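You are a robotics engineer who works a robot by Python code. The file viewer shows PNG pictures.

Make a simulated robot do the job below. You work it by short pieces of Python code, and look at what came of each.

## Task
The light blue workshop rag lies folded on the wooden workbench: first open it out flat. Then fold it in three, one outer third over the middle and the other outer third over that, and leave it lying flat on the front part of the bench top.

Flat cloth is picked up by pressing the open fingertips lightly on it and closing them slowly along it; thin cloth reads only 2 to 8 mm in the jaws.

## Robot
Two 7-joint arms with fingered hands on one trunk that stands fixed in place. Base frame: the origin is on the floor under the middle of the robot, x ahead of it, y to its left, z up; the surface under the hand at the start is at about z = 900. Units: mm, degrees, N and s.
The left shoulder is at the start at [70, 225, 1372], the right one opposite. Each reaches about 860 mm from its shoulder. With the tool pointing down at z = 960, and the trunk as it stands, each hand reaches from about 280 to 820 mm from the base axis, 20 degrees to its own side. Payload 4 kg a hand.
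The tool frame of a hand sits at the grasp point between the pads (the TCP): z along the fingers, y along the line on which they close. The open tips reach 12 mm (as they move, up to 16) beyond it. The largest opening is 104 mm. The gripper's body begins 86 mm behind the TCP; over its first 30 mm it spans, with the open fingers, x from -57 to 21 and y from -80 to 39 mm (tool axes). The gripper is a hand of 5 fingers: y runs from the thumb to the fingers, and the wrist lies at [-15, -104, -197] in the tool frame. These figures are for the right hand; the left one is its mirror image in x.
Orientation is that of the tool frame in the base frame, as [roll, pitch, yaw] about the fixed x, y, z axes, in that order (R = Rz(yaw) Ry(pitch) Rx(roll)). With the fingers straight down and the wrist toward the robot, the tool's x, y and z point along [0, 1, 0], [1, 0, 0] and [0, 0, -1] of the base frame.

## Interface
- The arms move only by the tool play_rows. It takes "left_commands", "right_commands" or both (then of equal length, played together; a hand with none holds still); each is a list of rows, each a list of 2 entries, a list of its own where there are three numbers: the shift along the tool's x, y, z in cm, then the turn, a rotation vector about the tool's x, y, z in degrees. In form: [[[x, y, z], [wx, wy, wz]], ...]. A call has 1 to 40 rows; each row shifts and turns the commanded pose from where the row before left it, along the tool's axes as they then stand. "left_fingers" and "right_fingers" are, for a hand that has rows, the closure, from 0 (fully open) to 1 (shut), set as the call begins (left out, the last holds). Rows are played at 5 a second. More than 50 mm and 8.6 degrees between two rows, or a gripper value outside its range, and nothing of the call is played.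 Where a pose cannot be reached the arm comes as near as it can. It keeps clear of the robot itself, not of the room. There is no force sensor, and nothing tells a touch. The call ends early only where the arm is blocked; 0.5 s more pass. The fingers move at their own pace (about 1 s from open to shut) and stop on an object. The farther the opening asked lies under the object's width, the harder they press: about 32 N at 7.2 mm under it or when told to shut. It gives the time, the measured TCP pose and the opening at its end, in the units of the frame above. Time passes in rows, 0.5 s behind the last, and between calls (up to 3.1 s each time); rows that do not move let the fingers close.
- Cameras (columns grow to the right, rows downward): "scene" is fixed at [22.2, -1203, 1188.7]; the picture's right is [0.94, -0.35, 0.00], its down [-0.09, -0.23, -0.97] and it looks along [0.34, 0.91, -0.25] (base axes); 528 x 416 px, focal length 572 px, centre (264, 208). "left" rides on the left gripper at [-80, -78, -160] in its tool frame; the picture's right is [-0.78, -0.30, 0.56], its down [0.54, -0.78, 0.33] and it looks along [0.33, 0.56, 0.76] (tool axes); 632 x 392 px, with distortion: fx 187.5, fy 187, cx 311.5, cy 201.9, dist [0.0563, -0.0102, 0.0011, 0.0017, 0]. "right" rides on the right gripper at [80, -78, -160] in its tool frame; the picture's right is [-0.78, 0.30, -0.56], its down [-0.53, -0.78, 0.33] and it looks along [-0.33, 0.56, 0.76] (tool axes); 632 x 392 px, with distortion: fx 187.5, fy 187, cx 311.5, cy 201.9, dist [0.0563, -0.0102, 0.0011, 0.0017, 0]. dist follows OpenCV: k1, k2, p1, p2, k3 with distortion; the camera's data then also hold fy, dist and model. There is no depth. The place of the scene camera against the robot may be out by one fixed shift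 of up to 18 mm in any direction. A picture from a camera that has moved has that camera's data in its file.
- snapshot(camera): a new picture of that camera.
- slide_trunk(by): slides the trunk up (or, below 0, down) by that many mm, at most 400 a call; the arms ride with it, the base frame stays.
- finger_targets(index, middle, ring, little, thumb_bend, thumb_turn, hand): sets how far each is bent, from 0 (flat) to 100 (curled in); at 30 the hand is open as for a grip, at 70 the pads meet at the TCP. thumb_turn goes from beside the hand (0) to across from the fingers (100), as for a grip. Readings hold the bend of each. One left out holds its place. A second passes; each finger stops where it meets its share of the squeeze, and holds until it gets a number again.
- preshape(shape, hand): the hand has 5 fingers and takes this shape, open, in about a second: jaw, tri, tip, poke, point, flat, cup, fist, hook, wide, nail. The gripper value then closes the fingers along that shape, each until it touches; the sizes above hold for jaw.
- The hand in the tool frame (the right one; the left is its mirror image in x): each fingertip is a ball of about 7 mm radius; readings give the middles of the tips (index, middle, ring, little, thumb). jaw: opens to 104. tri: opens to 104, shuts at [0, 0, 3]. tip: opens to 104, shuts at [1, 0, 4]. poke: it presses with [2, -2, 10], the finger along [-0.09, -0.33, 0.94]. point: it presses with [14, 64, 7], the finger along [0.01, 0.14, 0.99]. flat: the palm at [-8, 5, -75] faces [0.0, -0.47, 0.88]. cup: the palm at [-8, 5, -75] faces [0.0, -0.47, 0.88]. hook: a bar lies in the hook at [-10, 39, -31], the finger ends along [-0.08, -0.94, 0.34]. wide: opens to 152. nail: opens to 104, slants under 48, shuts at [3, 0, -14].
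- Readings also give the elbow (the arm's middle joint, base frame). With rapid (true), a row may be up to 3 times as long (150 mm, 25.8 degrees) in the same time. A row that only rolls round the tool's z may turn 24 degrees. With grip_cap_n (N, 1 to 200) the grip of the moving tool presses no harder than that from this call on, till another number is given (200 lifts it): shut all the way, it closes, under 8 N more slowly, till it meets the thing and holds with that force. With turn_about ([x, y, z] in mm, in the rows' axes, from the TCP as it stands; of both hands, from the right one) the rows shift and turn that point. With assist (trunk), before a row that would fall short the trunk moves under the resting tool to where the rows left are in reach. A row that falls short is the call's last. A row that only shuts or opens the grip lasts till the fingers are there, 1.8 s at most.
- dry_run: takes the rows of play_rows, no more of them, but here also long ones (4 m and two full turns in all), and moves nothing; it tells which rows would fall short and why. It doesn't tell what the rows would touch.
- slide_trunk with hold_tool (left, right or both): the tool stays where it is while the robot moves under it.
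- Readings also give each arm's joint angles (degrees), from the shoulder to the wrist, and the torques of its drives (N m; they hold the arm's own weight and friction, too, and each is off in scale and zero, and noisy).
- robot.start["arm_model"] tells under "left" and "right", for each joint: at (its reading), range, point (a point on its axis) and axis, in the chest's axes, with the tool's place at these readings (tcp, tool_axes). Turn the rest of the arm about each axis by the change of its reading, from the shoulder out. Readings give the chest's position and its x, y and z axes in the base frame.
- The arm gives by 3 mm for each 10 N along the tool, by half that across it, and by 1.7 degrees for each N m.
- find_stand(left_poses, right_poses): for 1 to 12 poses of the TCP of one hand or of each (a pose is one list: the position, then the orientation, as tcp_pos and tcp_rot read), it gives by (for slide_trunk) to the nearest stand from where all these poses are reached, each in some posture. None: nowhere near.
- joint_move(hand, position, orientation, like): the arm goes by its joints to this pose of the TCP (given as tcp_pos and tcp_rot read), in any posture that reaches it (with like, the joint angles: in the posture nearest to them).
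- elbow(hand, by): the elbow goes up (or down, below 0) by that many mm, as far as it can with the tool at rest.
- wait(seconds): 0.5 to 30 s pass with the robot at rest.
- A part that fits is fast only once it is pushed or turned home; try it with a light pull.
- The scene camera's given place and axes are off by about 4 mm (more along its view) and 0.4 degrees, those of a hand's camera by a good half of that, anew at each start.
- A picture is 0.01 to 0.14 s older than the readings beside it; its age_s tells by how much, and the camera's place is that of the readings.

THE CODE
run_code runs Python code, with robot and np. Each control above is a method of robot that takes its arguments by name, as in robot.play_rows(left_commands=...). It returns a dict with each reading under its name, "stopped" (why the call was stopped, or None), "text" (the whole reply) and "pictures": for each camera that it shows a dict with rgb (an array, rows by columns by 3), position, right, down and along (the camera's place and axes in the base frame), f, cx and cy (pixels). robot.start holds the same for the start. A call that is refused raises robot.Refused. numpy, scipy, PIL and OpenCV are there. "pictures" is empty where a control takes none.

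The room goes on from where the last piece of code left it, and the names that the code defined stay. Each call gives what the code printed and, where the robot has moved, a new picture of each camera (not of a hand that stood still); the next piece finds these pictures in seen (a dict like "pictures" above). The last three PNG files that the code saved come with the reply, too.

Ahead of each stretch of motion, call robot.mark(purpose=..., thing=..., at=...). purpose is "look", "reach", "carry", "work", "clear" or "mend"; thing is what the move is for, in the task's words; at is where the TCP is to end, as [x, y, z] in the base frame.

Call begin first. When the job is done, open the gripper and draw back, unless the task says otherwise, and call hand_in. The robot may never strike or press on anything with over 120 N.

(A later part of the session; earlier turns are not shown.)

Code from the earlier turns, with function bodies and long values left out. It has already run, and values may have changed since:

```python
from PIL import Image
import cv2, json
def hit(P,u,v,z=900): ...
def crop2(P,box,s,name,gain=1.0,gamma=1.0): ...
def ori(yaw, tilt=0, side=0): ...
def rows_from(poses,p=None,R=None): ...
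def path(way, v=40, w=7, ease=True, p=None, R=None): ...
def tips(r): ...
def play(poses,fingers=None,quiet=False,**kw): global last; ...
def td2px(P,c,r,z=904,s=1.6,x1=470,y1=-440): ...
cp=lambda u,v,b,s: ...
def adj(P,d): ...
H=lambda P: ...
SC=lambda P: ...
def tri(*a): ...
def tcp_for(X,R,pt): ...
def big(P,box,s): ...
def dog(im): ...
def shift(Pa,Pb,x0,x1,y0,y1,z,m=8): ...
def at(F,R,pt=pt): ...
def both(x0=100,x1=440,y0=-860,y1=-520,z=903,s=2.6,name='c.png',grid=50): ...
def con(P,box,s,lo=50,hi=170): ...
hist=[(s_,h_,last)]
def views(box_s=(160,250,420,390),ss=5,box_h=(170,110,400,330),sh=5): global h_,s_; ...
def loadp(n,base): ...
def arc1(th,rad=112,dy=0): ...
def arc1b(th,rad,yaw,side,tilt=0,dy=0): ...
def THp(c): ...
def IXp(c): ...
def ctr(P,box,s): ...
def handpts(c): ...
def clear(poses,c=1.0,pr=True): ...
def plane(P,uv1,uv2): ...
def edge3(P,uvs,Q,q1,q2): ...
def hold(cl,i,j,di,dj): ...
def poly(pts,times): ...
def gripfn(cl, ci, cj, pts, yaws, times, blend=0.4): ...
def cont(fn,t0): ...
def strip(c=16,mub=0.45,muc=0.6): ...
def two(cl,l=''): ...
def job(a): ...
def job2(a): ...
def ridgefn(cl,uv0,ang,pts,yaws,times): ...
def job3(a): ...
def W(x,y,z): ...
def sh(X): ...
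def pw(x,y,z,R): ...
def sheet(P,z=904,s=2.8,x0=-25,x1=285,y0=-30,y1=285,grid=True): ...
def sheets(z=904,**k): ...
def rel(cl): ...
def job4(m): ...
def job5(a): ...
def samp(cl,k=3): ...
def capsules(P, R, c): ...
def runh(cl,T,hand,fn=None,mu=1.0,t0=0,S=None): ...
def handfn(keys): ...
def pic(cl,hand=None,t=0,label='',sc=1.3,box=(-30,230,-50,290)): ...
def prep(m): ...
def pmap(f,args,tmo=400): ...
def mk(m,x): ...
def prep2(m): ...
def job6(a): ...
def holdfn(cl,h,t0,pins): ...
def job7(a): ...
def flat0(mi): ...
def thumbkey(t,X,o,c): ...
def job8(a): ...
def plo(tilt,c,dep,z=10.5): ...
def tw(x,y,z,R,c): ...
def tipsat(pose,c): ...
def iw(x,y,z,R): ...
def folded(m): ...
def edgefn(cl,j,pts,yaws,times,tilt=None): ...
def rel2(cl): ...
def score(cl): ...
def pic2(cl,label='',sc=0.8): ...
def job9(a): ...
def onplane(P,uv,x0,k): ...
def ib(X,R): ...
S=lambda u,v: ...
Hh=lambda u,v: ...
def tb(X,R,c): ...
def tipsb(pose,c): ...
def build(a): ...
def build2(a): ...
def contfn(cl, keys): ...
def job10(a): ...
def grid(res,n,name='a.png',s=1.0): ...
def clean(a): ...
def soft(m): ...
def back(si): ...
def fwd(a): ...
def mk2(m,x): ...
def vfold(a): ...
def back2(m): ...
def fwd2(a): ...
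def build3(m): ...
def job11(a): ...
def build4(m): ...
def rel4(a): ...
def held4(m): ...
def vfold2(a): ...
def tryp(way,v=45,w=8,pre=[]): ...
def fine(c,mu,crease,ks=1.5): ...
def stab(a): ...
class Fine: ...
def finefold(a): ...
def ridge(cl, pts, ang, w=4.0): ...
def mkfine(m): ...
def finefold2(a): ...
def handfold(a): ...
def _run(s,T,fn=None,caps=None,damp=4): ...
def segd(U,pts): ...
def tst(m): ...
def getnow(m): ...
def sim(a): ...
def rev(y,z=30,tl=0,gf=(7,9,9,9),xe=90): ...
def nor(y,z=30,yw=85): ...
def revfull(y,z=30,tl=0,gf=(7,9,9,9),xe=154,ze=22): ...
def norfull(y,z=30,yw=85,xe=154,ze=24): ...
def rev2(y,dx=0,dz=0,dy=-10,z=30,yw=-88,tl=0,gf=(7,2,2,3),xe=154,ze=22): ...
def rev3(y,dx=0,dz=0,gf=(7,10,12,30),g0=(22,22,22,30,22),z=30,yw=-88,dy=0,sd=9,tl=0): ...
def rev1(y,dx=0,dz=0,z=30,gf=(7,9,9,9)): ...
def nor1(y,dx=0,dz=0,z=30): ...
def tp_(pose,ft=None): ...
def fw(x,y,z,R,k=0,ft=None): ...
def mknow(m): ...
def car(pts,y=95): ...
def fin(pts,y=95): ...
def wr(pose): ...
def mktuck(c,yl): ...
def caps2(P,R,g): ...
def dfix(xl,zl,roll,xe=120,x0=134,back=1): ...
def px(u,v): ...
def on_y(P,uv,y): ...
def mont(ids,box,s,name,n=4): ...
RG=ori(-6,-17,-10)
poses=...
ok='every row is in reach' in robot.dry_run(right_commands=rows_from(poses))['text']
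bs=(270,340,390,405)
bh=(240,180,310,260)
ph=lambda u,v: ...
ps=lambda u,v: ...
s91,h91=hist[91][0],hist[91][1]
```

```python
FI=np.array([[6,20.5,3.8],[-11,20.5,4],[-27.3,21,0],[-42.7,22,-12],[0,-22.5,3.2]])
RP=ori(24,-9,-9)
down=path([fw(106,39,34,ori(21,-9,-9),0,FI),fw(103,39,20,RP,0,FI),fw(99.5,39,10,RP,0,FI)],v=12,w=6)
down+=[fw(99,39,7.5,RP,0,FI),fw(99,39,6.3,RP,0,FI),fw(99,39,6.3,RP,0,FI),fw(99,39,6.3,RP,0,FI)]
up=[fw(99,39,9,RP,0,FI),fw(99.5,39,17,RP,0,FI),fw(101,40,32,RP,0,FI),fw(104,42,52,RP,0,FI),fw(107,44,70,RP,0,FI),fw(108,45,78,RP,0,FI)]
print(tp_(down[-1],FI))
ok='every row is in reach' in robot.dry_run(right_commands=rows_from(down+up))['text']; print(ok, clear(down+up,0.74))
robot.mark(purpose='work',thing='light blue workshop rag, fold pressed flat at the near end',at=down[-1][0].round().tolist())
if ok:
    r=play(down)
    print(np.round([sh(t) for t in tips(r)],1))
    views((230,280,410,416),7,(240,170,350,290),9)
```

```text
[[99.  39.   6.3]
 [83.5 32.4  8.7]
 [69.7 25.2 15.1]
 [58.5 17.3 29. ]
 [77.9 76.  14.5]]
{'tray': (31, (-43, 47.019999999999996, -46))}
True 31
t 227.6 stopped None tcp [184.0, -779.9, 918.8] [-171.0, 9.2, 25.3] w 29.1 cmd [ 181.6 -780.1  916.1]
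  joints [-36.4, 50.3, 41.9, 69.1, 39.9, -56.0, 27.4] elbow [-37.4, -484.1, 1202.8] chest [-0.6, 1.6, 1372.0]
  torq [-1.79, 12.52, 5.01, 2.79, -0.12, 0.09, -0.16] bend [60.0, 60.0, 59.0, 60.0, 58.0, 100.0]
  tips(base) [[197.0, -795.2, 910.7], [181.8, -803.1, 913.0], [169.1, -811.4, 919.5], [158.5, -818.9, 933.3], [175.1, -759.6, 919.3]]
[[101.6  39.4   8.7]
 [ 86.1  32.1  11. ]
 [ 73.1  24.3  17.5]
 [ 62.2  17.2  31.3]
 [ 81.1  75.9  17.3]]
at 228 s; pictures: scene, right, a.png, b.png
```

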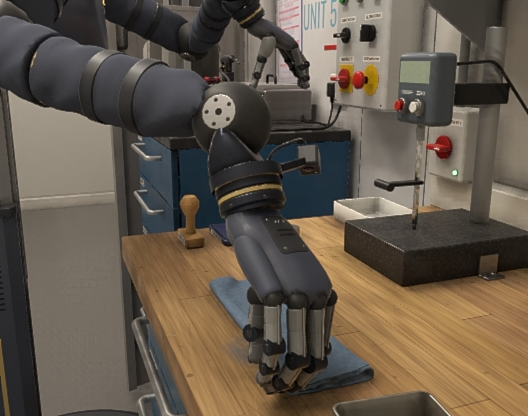

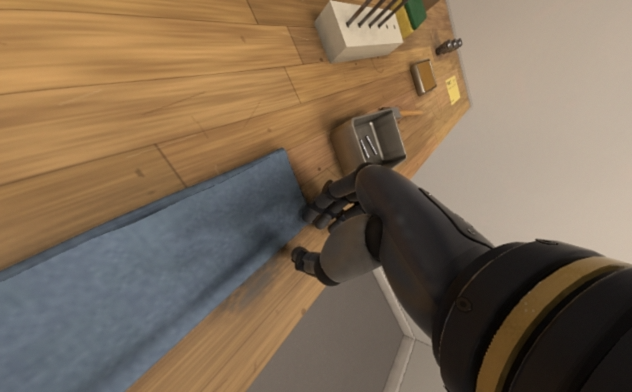

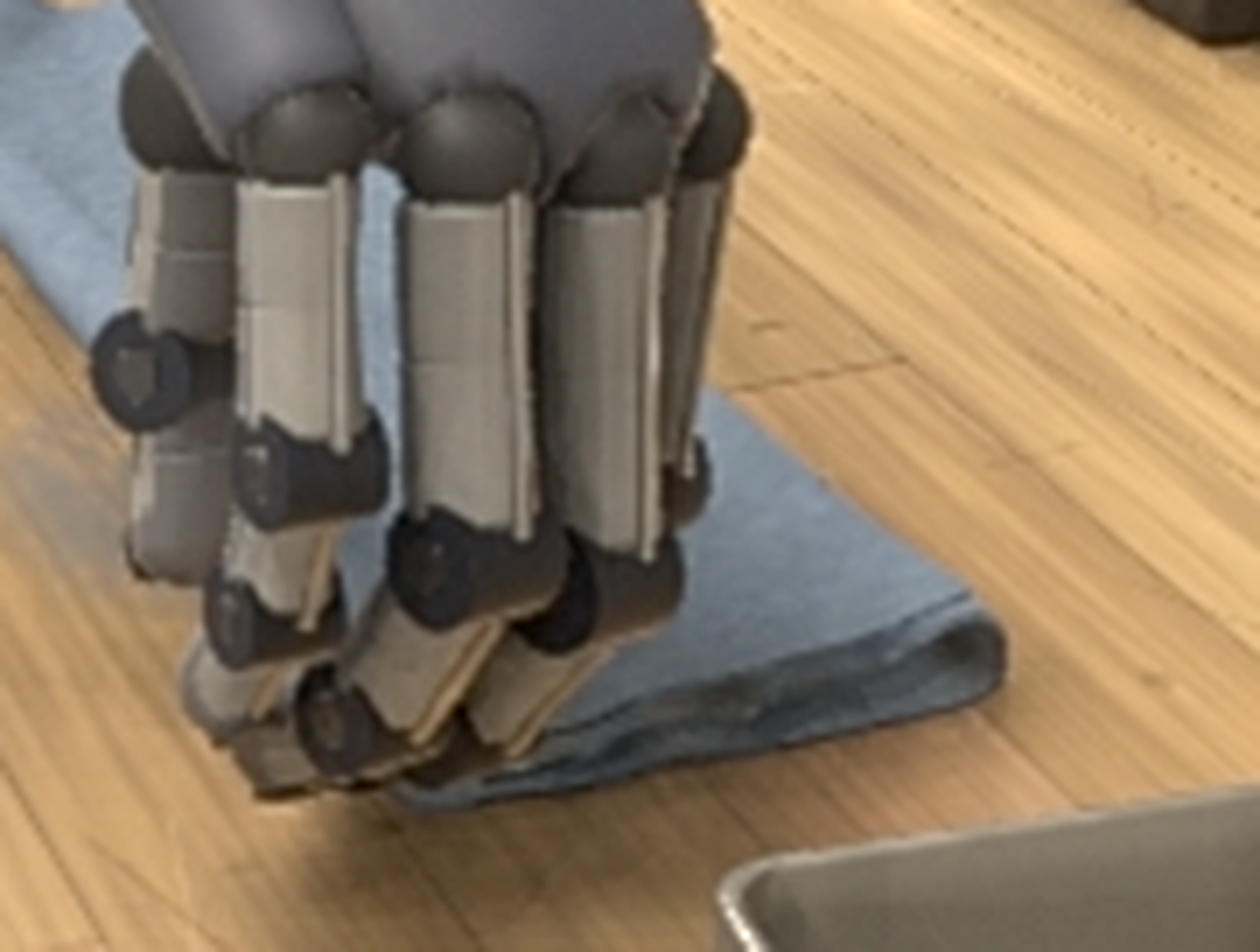

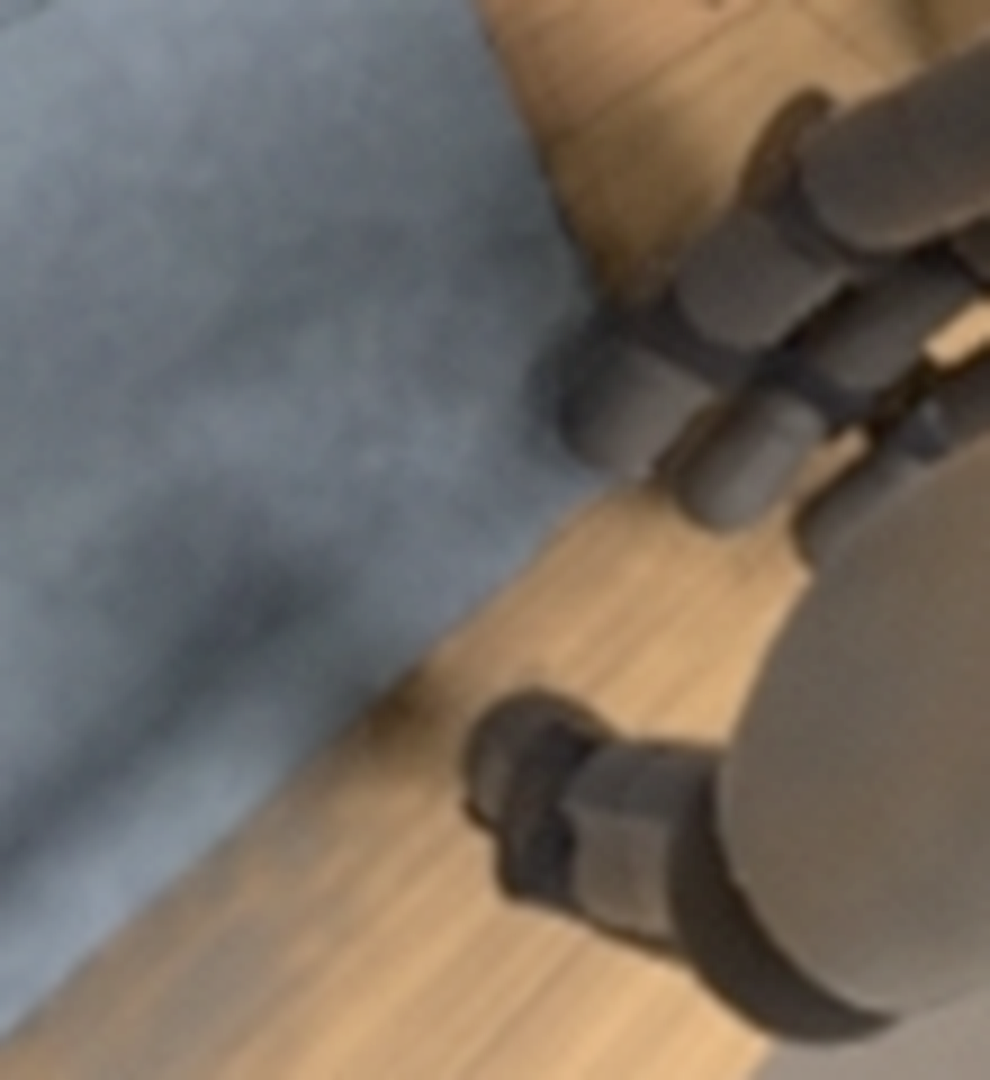

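```python
dab=[fw(99,39,10,RP,0,FI),fw(97.5,39,13,RP,0,FI),fw(94.5,39,12.5,RP,0,FI),fw(93.5,39,8.5,RP,0,FI),fw(93.5,39,5.5,RP,0,FI),fw(93.5,39,5.2,RP,0,FI),fw(93.5,39,5.2,RP,0,FI),fw(93.5,39,5.2,RP,0,FI)]
up=[fw(93.5,39,8.5,RP,0,FI),fw(93.5,39,16,RP,0,FI),fw(95,40,31,RP,0,FI),fw(98,43,51,RP,0,FI),fw(101,46,69,RP,0,FI),fw(102,48,77,RP,0,FI)]
ok='every row is in reach' in robot.dry_run(right_commands=rows_from(dab+up))['text']; print(ok, clear(dab+up,0.74))
robot.mark(purpose='work',thing='light blue workshop rag, fold creased at the near end',at=dab[-1][0].round().tolist())
if ok:
    r=play(dab)
    print(np.round([sh(t) for t in tips(r)],1))
    hp=H(r['pictures']['right']); crop2(hp,(240,170,350,290),9,'c.png',1.25,0.8)
    robot.mark(purpose='clear',thing='light blue workshop rag',at=up[-1][0].round().tolist())
    r=play(up)
    views((180,250,420,416),5,(130,160,350,392),5)
```

```text
{'tray': (31, (-43, 47.019999999999996, -46))}
True 31
t 229.4 stopped None tcp [176.9, -779.6, 917.5] [-171.0, 9.2, 25.3] w 29.6 cmd [ 176.1 -780.3  915. ]
  joints [-37.3, 49.6, 42.9, 69.5, 40.1, -55.8, 26.8] elbow [-39.2, -485.3, 1202.2] chest [-0.4, 1.4, 1372.0]
  torq [-2.08, 12.6, 5.1, 2.57, -0.18, 0.07, -0.21] bend [60.0, 60.0, 59.0, 60.0, 58.0, 100.0]
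  tips(base) [[189.9, -794.9, 909.4], [174.7, -802.8, 911.7], [162.0, -811.1, 918.2], [151.4, -818.6, 932.0], [168.0, -759.3, 918.0]]
[[94.5 40.   7.4]
 [79.  32.7  9.7]
 [66.  24.9 16.2]
 [55.1 17.8 30. ]
 [74.  76.5 16. ]]
Traceback (most recent call last):
  File "code250", line 8, in <module>
    hp=H(r['pictures']['right']); crop2(hp,(240,170,350,290),9,'c.png',1.25,0.8)
         ~~~~~~~~~~~~~^^^^^^^^^
KeyError: 'right'
at 229 s; pictures: scene, right
```

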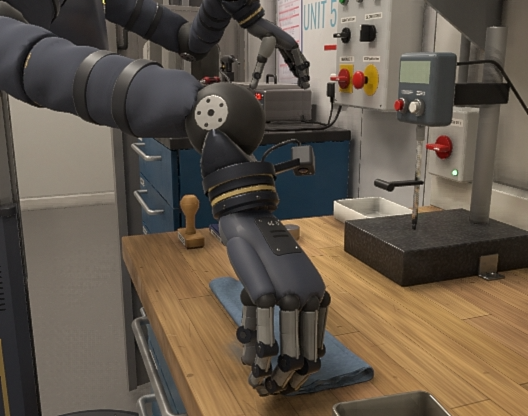

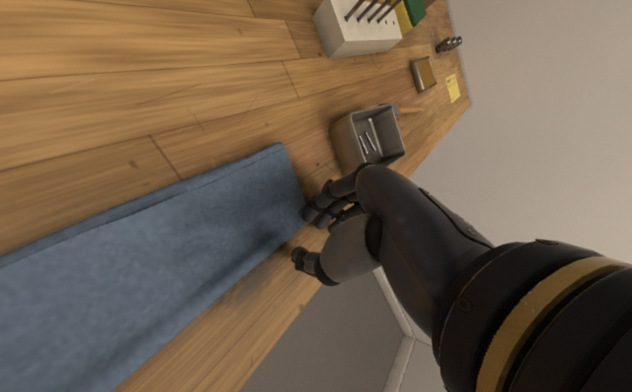

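```python
views((230,280,410,416),7,(240,170,350,290),9); crop2(h_,(240,170,350,290),9,'c.png',1.25,0.8)
robot.mark(purpose='clear',thing='light blue workshop rag',at=up[-1][0].round().tolist())
r=play(up)
views((180,250,420,416),5,(100,150,350,392),4)
```

```text
t 231.1 stopped None tcp [184.9, -770.5, 986.9] [-170.7, 9.2, 25.4] w 30.3 cmd [ 184.3 -771.   986.8]
  joints [-44.9, 51.1, 52.8, 80.7, 42.5, -66.0, 29.2] elbow [-58.2, -491.9, 1227.5] chest [0.6, -0.3, 1373.5]
  torq [-0.85, 13.61, 6.52, 3.0, -0.33, 0.28, -0.16] bend [60.0, 60.0, 59.0, 60.0, 58.0, 100.0]
  tips(base) [[197.9, -785.8, 978.7], [182.7, -793.7, 981.0], [170.0, -802.0, 987.5], [159.5, -809.6, 1001.3], [176.0, -750.2, 987.5]]
at 231 s; pictures: scene, right, c.png, a.png, b.png
```

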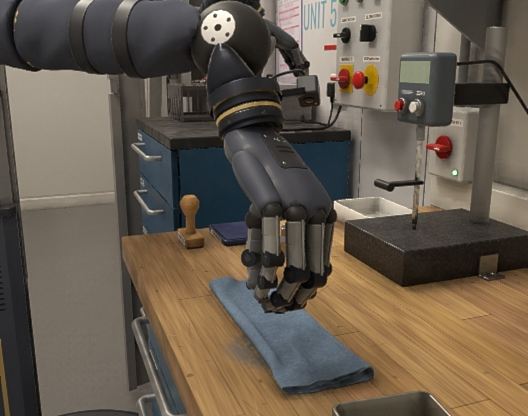

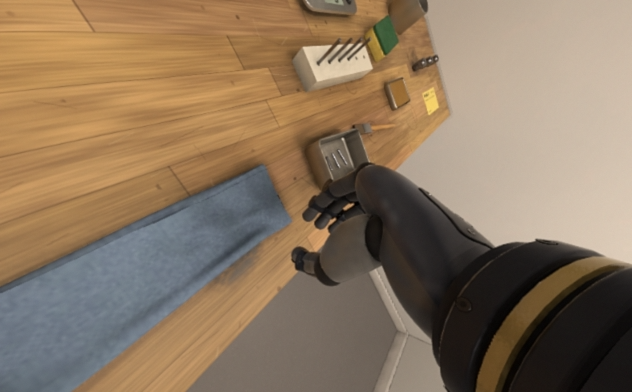

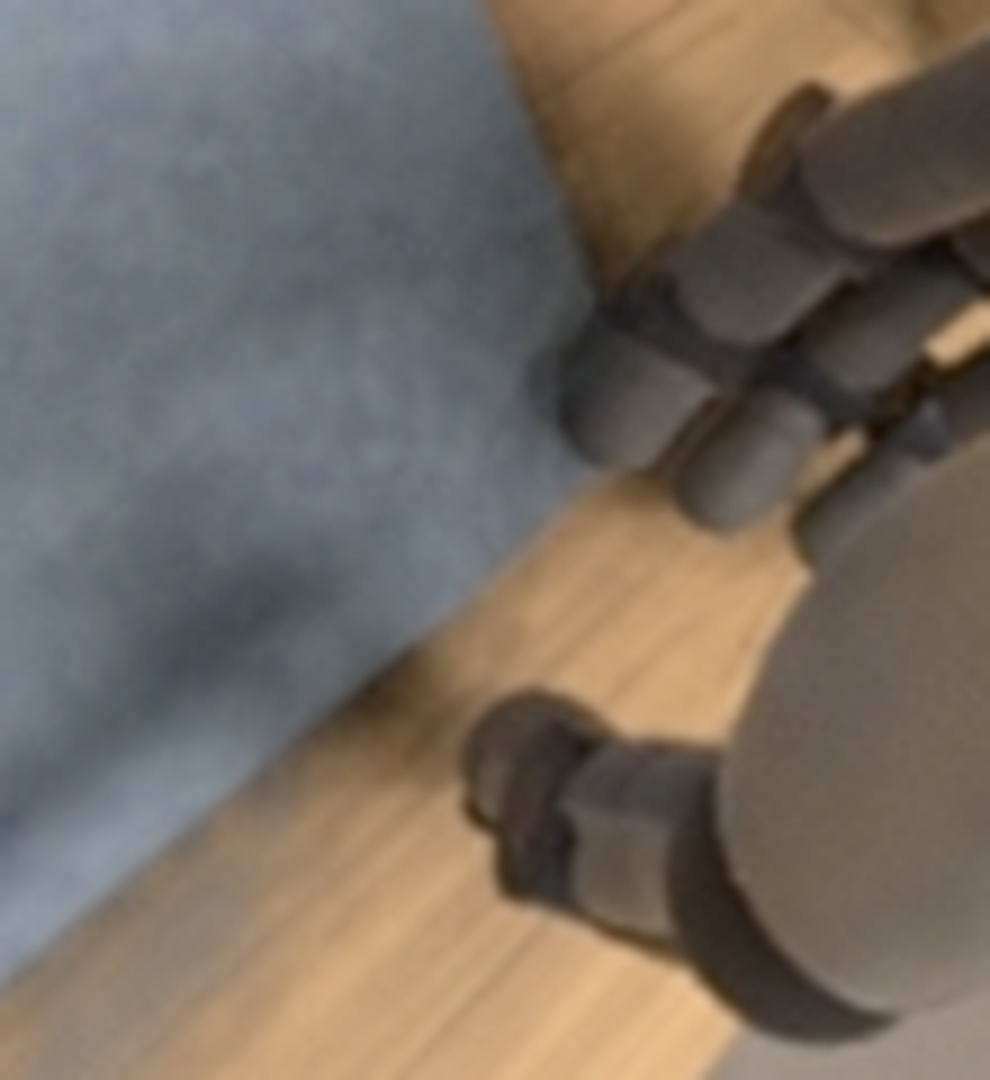

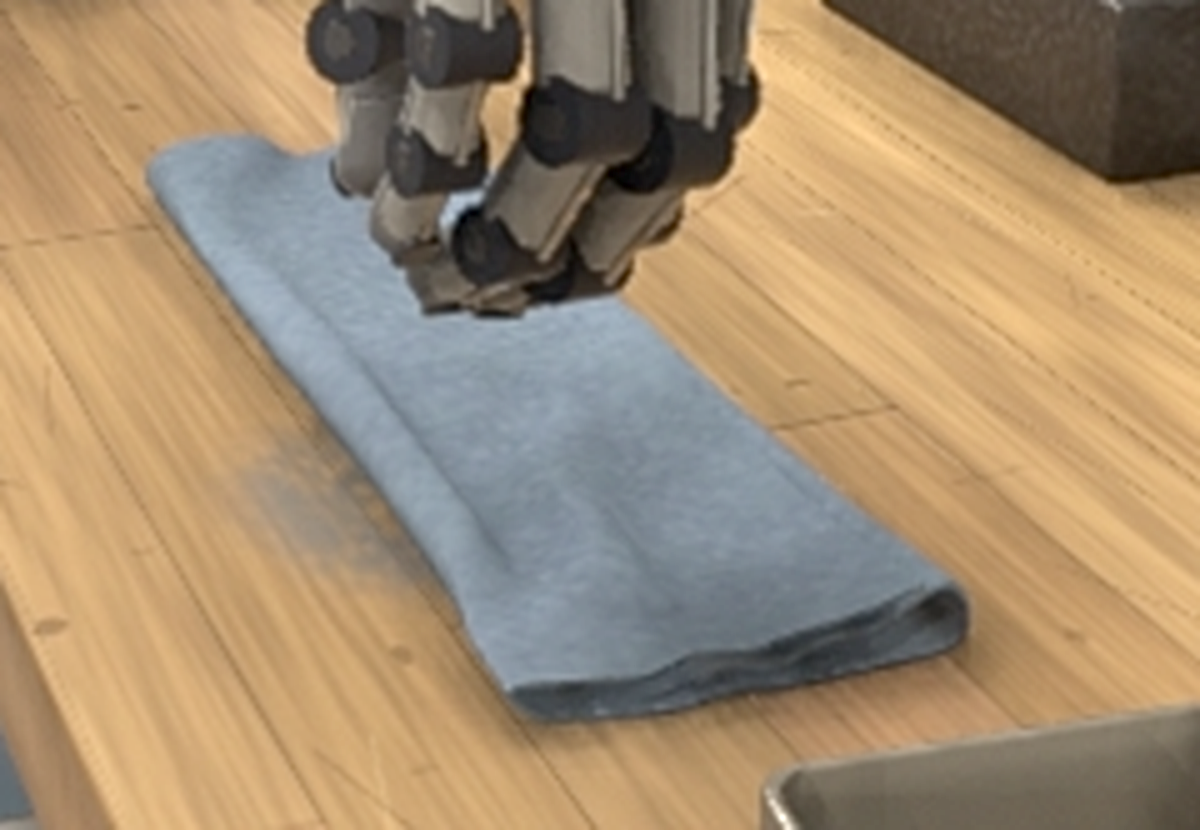

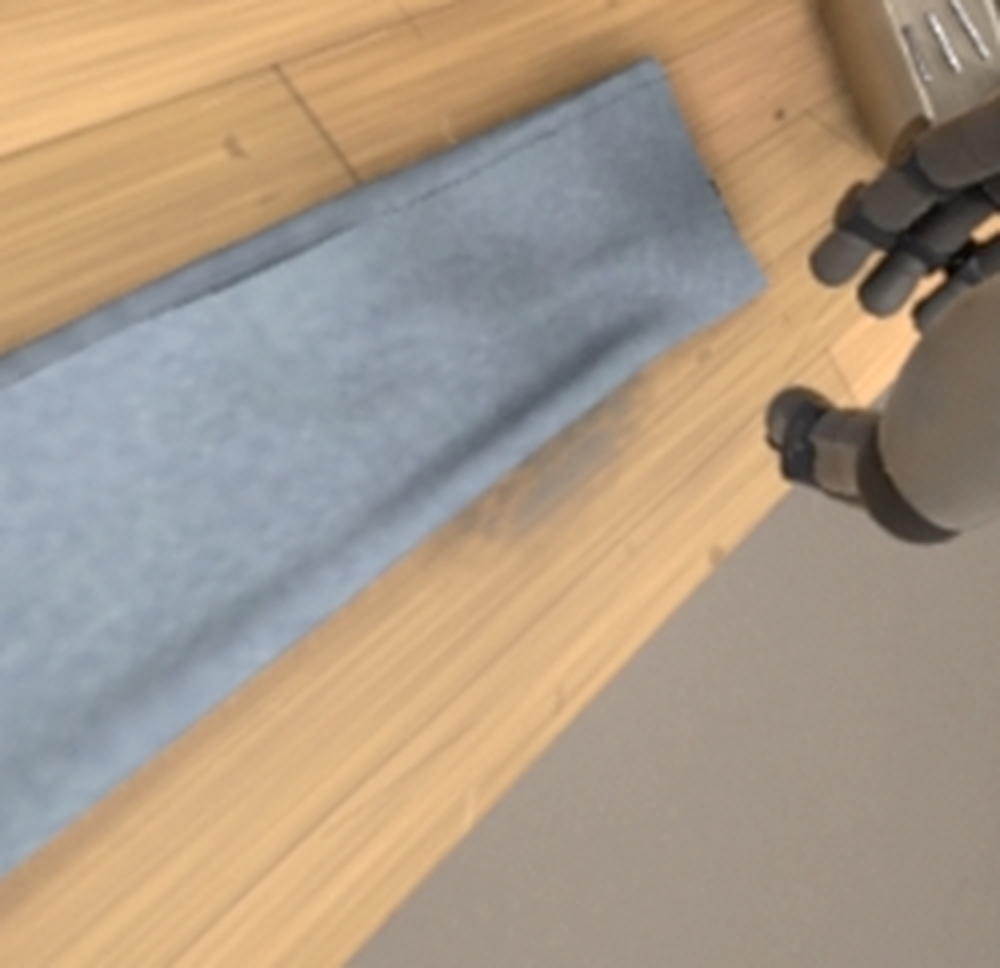

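```python
fin=(np.array([195.,-650.,1110.]),ori(25,0,0))
poses=path([(np.array([188.,-745.,1040.]),ori(24,-6,-6)),fin],v=32,w=6)
ok='every row is in reach' in robot.dry_run(right_commands=rows_from(poses))['text']; print(ok,len(poses), clear(poses,0.0))
robot.mark(purpose='clear',thing='light blue workshop rag',at=fin[0].tolist())
if ok:
    r=play(poses,fingers=0.0,grip_cap_n=200)
    views((180,250,420,416),5,(130,110,380,340),5)
    sheets(908)
```

```text
{}
True 8 62
t 233.1 stopped None tcp [194.3, -649.1, 1110.9] [179.8, 0.2, 24.8] w 102.1 cmd [ 195. -650. 1110.]
  joints [-48.1, 34.8, 71.3, 121.5, 40.1, -84.1, 38.0] elbow [-118.2, -429.9, 1195.2] chest [-0.6, -0.6, 1373.7]
  torq [-3.83, 9.04, 6.58, 3.54, -0.37, 0.48, -0.22] bend [30.0, 30.0, 30.0, 30.0, 32.0, 97.0]
  tips(base) [[224.4, -700.3, 1108.4], [209.4, -707.7, 1107.1], [195.5, -715.5, 1110.2], [179.8, -719.1, 1130.0], [169.1, -594.2, 1108.1]]
at 233 s; pictures: scene, right, a.png, b.png, c.png
```

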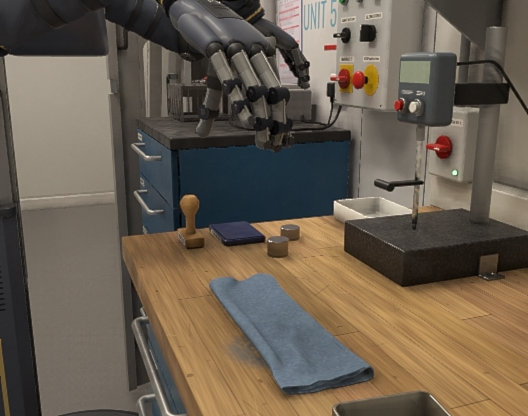

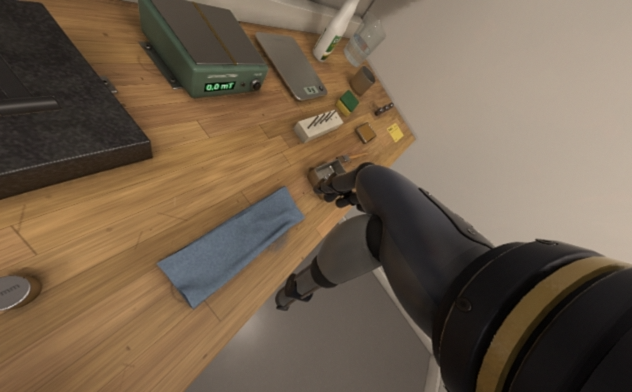

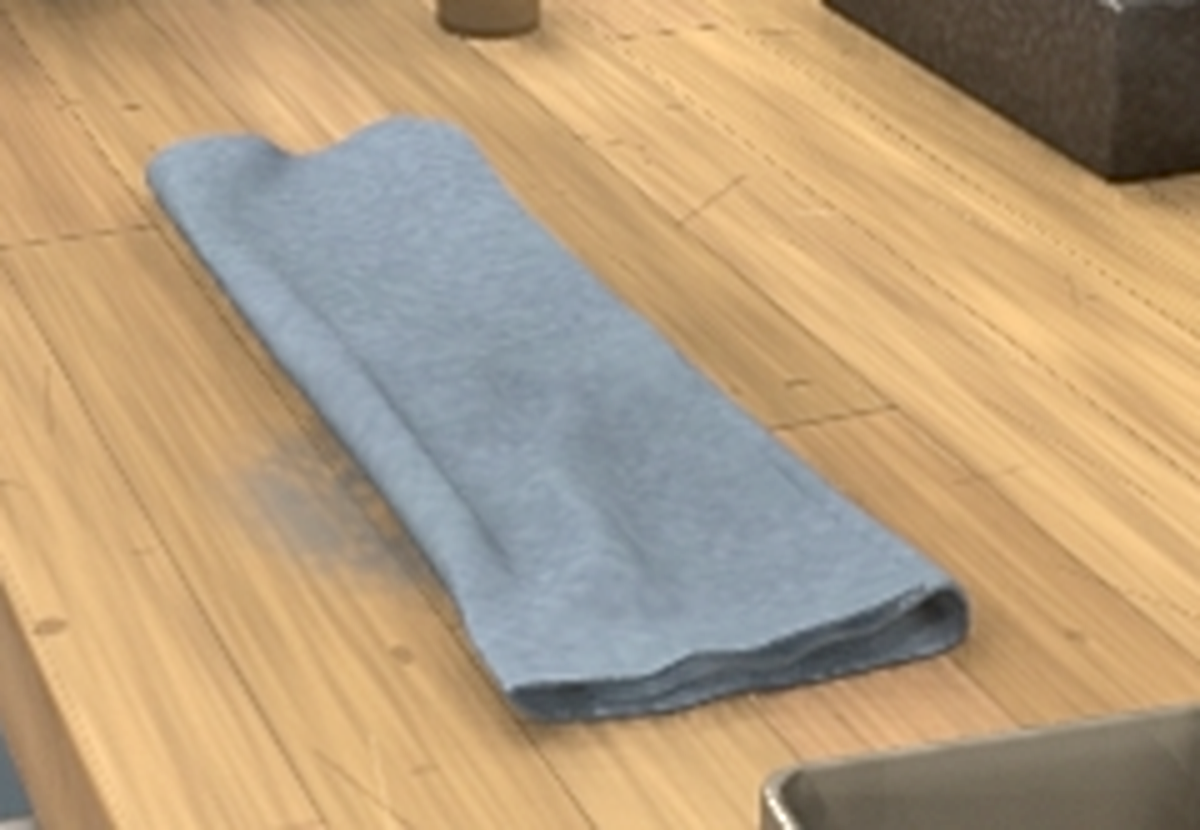

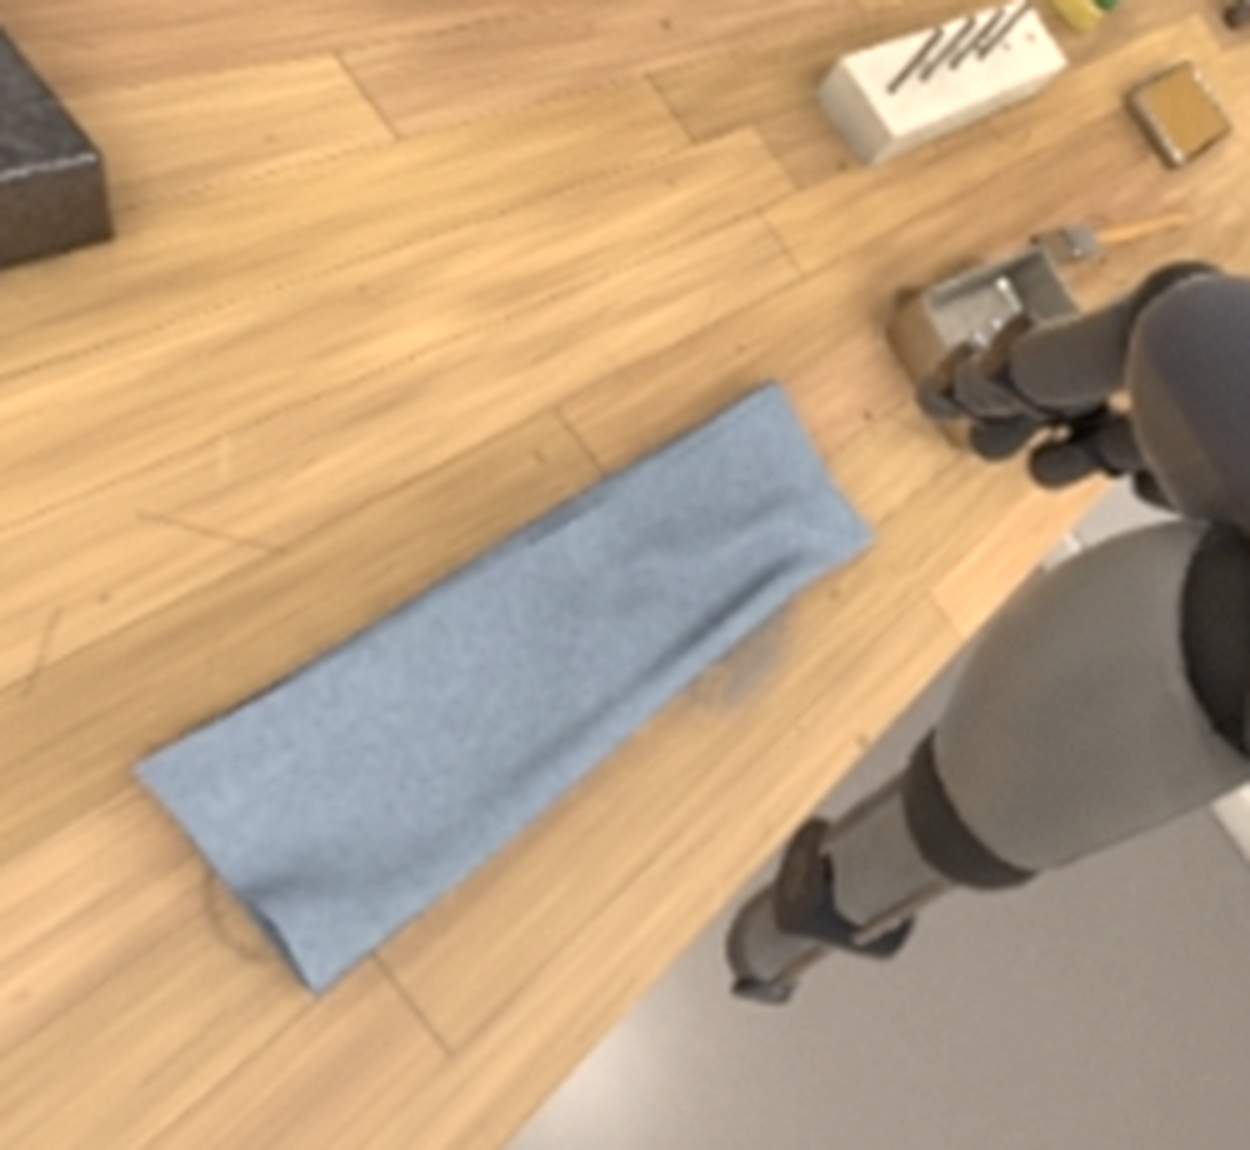

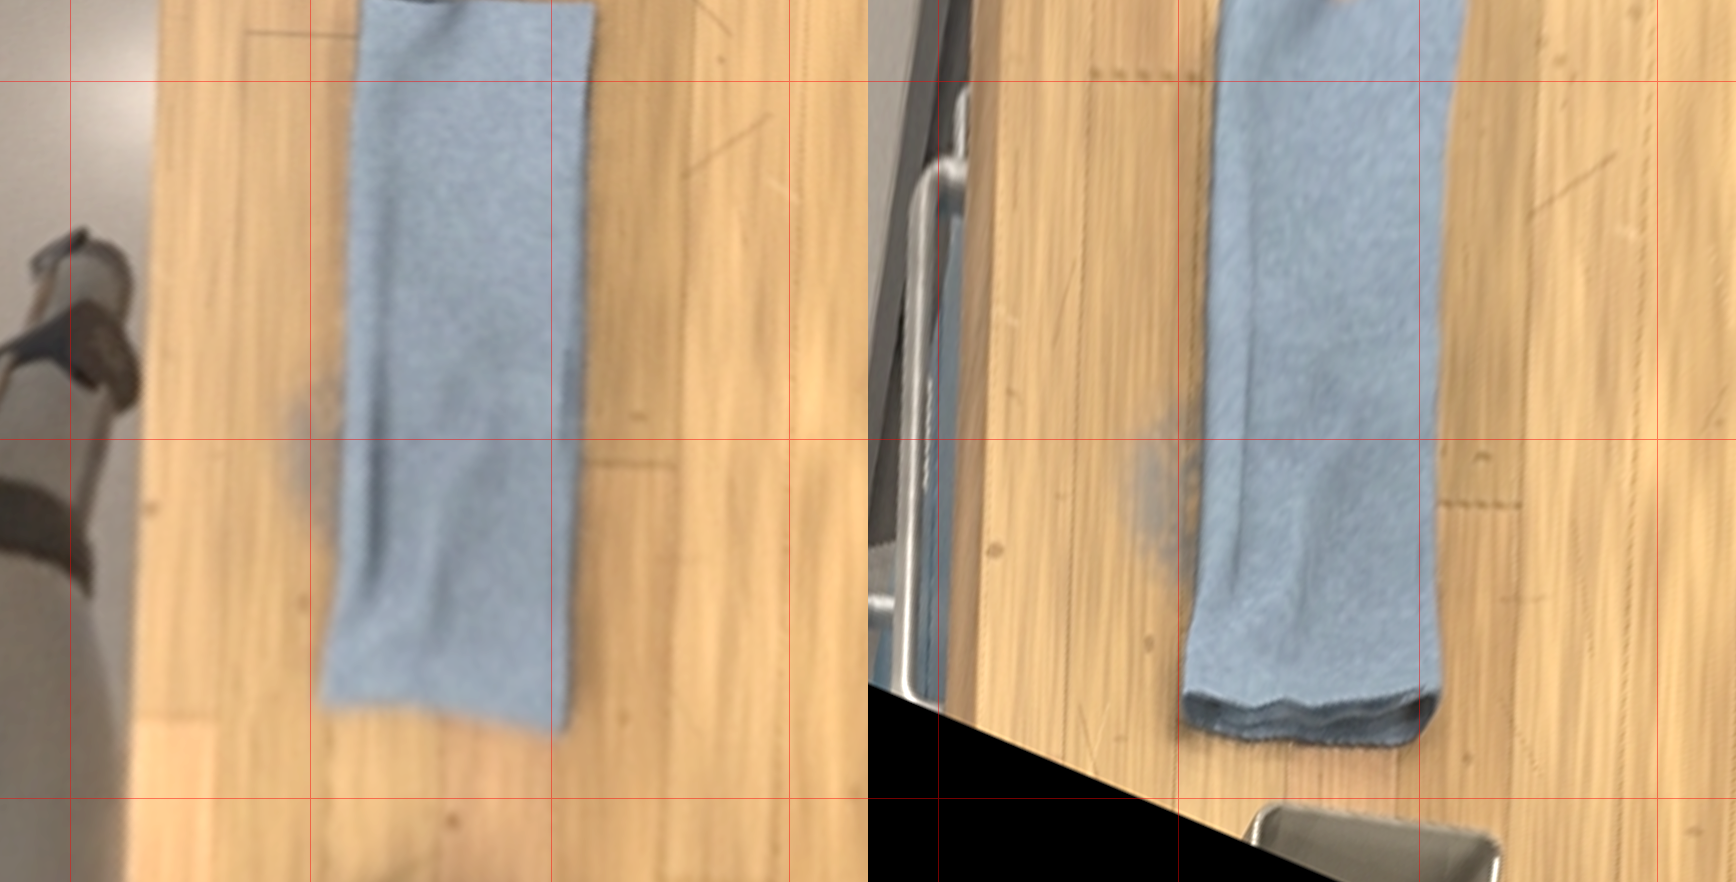

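```python
ph=lambda u,v:(130+u/5-.5,110+v/5-.5)
Q=[hit(h_,*ph(*uv),908) for uv in [(135,770),(318,993),(875,540),(777,381)]]
print(np.round(Q,0)); print([round(float(np.linalg.norm(Q[i]-Q[(i+1)%4]))) for i in range(4)])
a=robot.start['pictures']['scene']['rgb']; b=s_['rgb']
Image.fromarray(np.hstack([a,b])).resize((1584,624),Image.LANCZOS).save('a.png')
d=np.abs(cv2.GaussianBlur(a.astype(float),(0,0),1)-cv2.GaussianBlur(b.astype(float),(0,0),1)).max(2)
Image.fromarray(np.clip(d*5,0,255).astype(np.uint8)).resize((1056,832)).save('b.png')
```

```text
[[ 272. -548.  908.]
 [ 190. -548.  908.]
 [ 184. -801.  908.]
 [ 272. -809.  908.]]
[82, 253, 88, 261]
at 233 s; pictures: a.png, b.png
```

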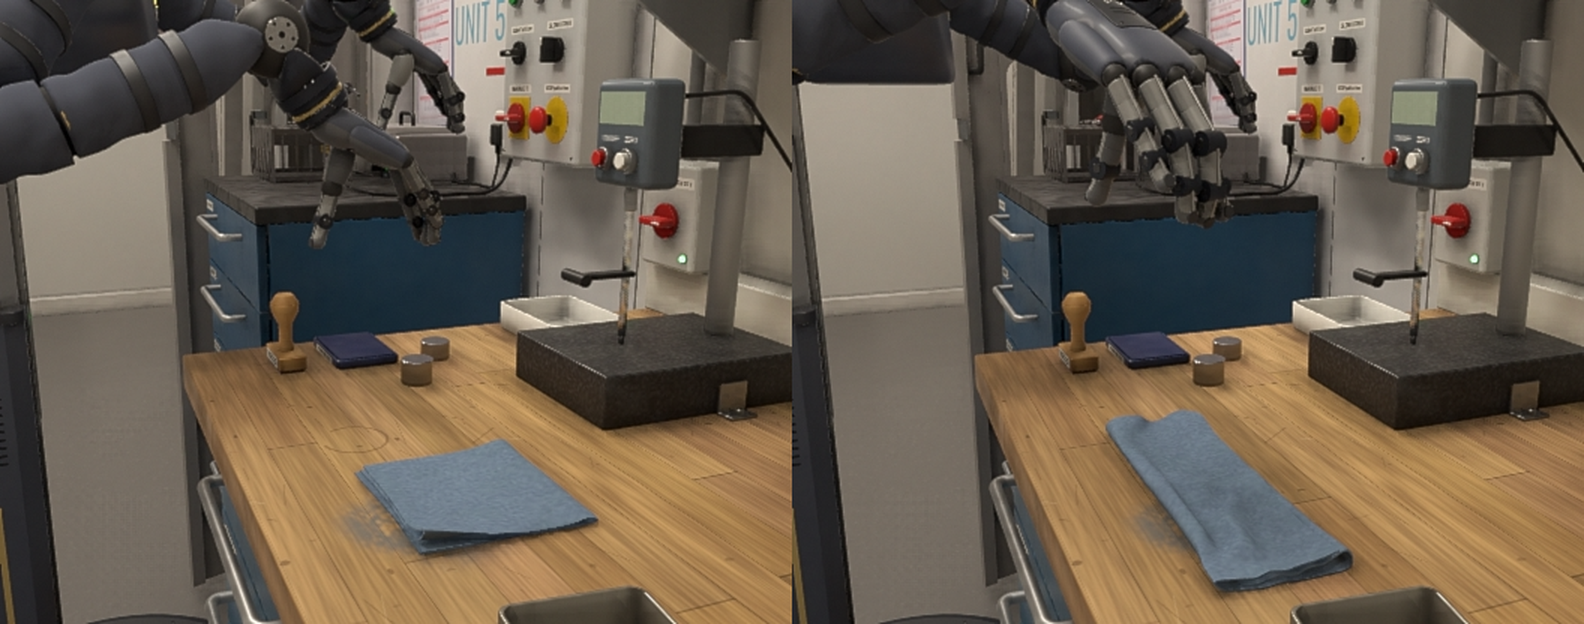

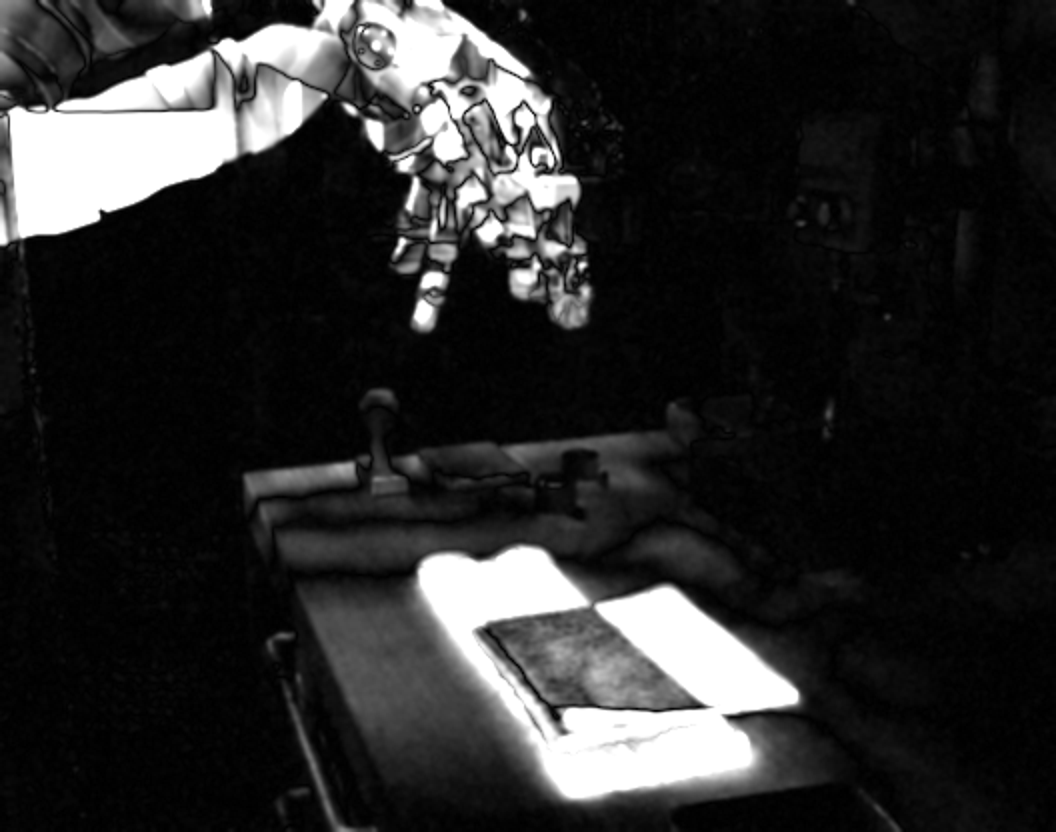

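Request:
hand_in()

```text
Handed in.
```

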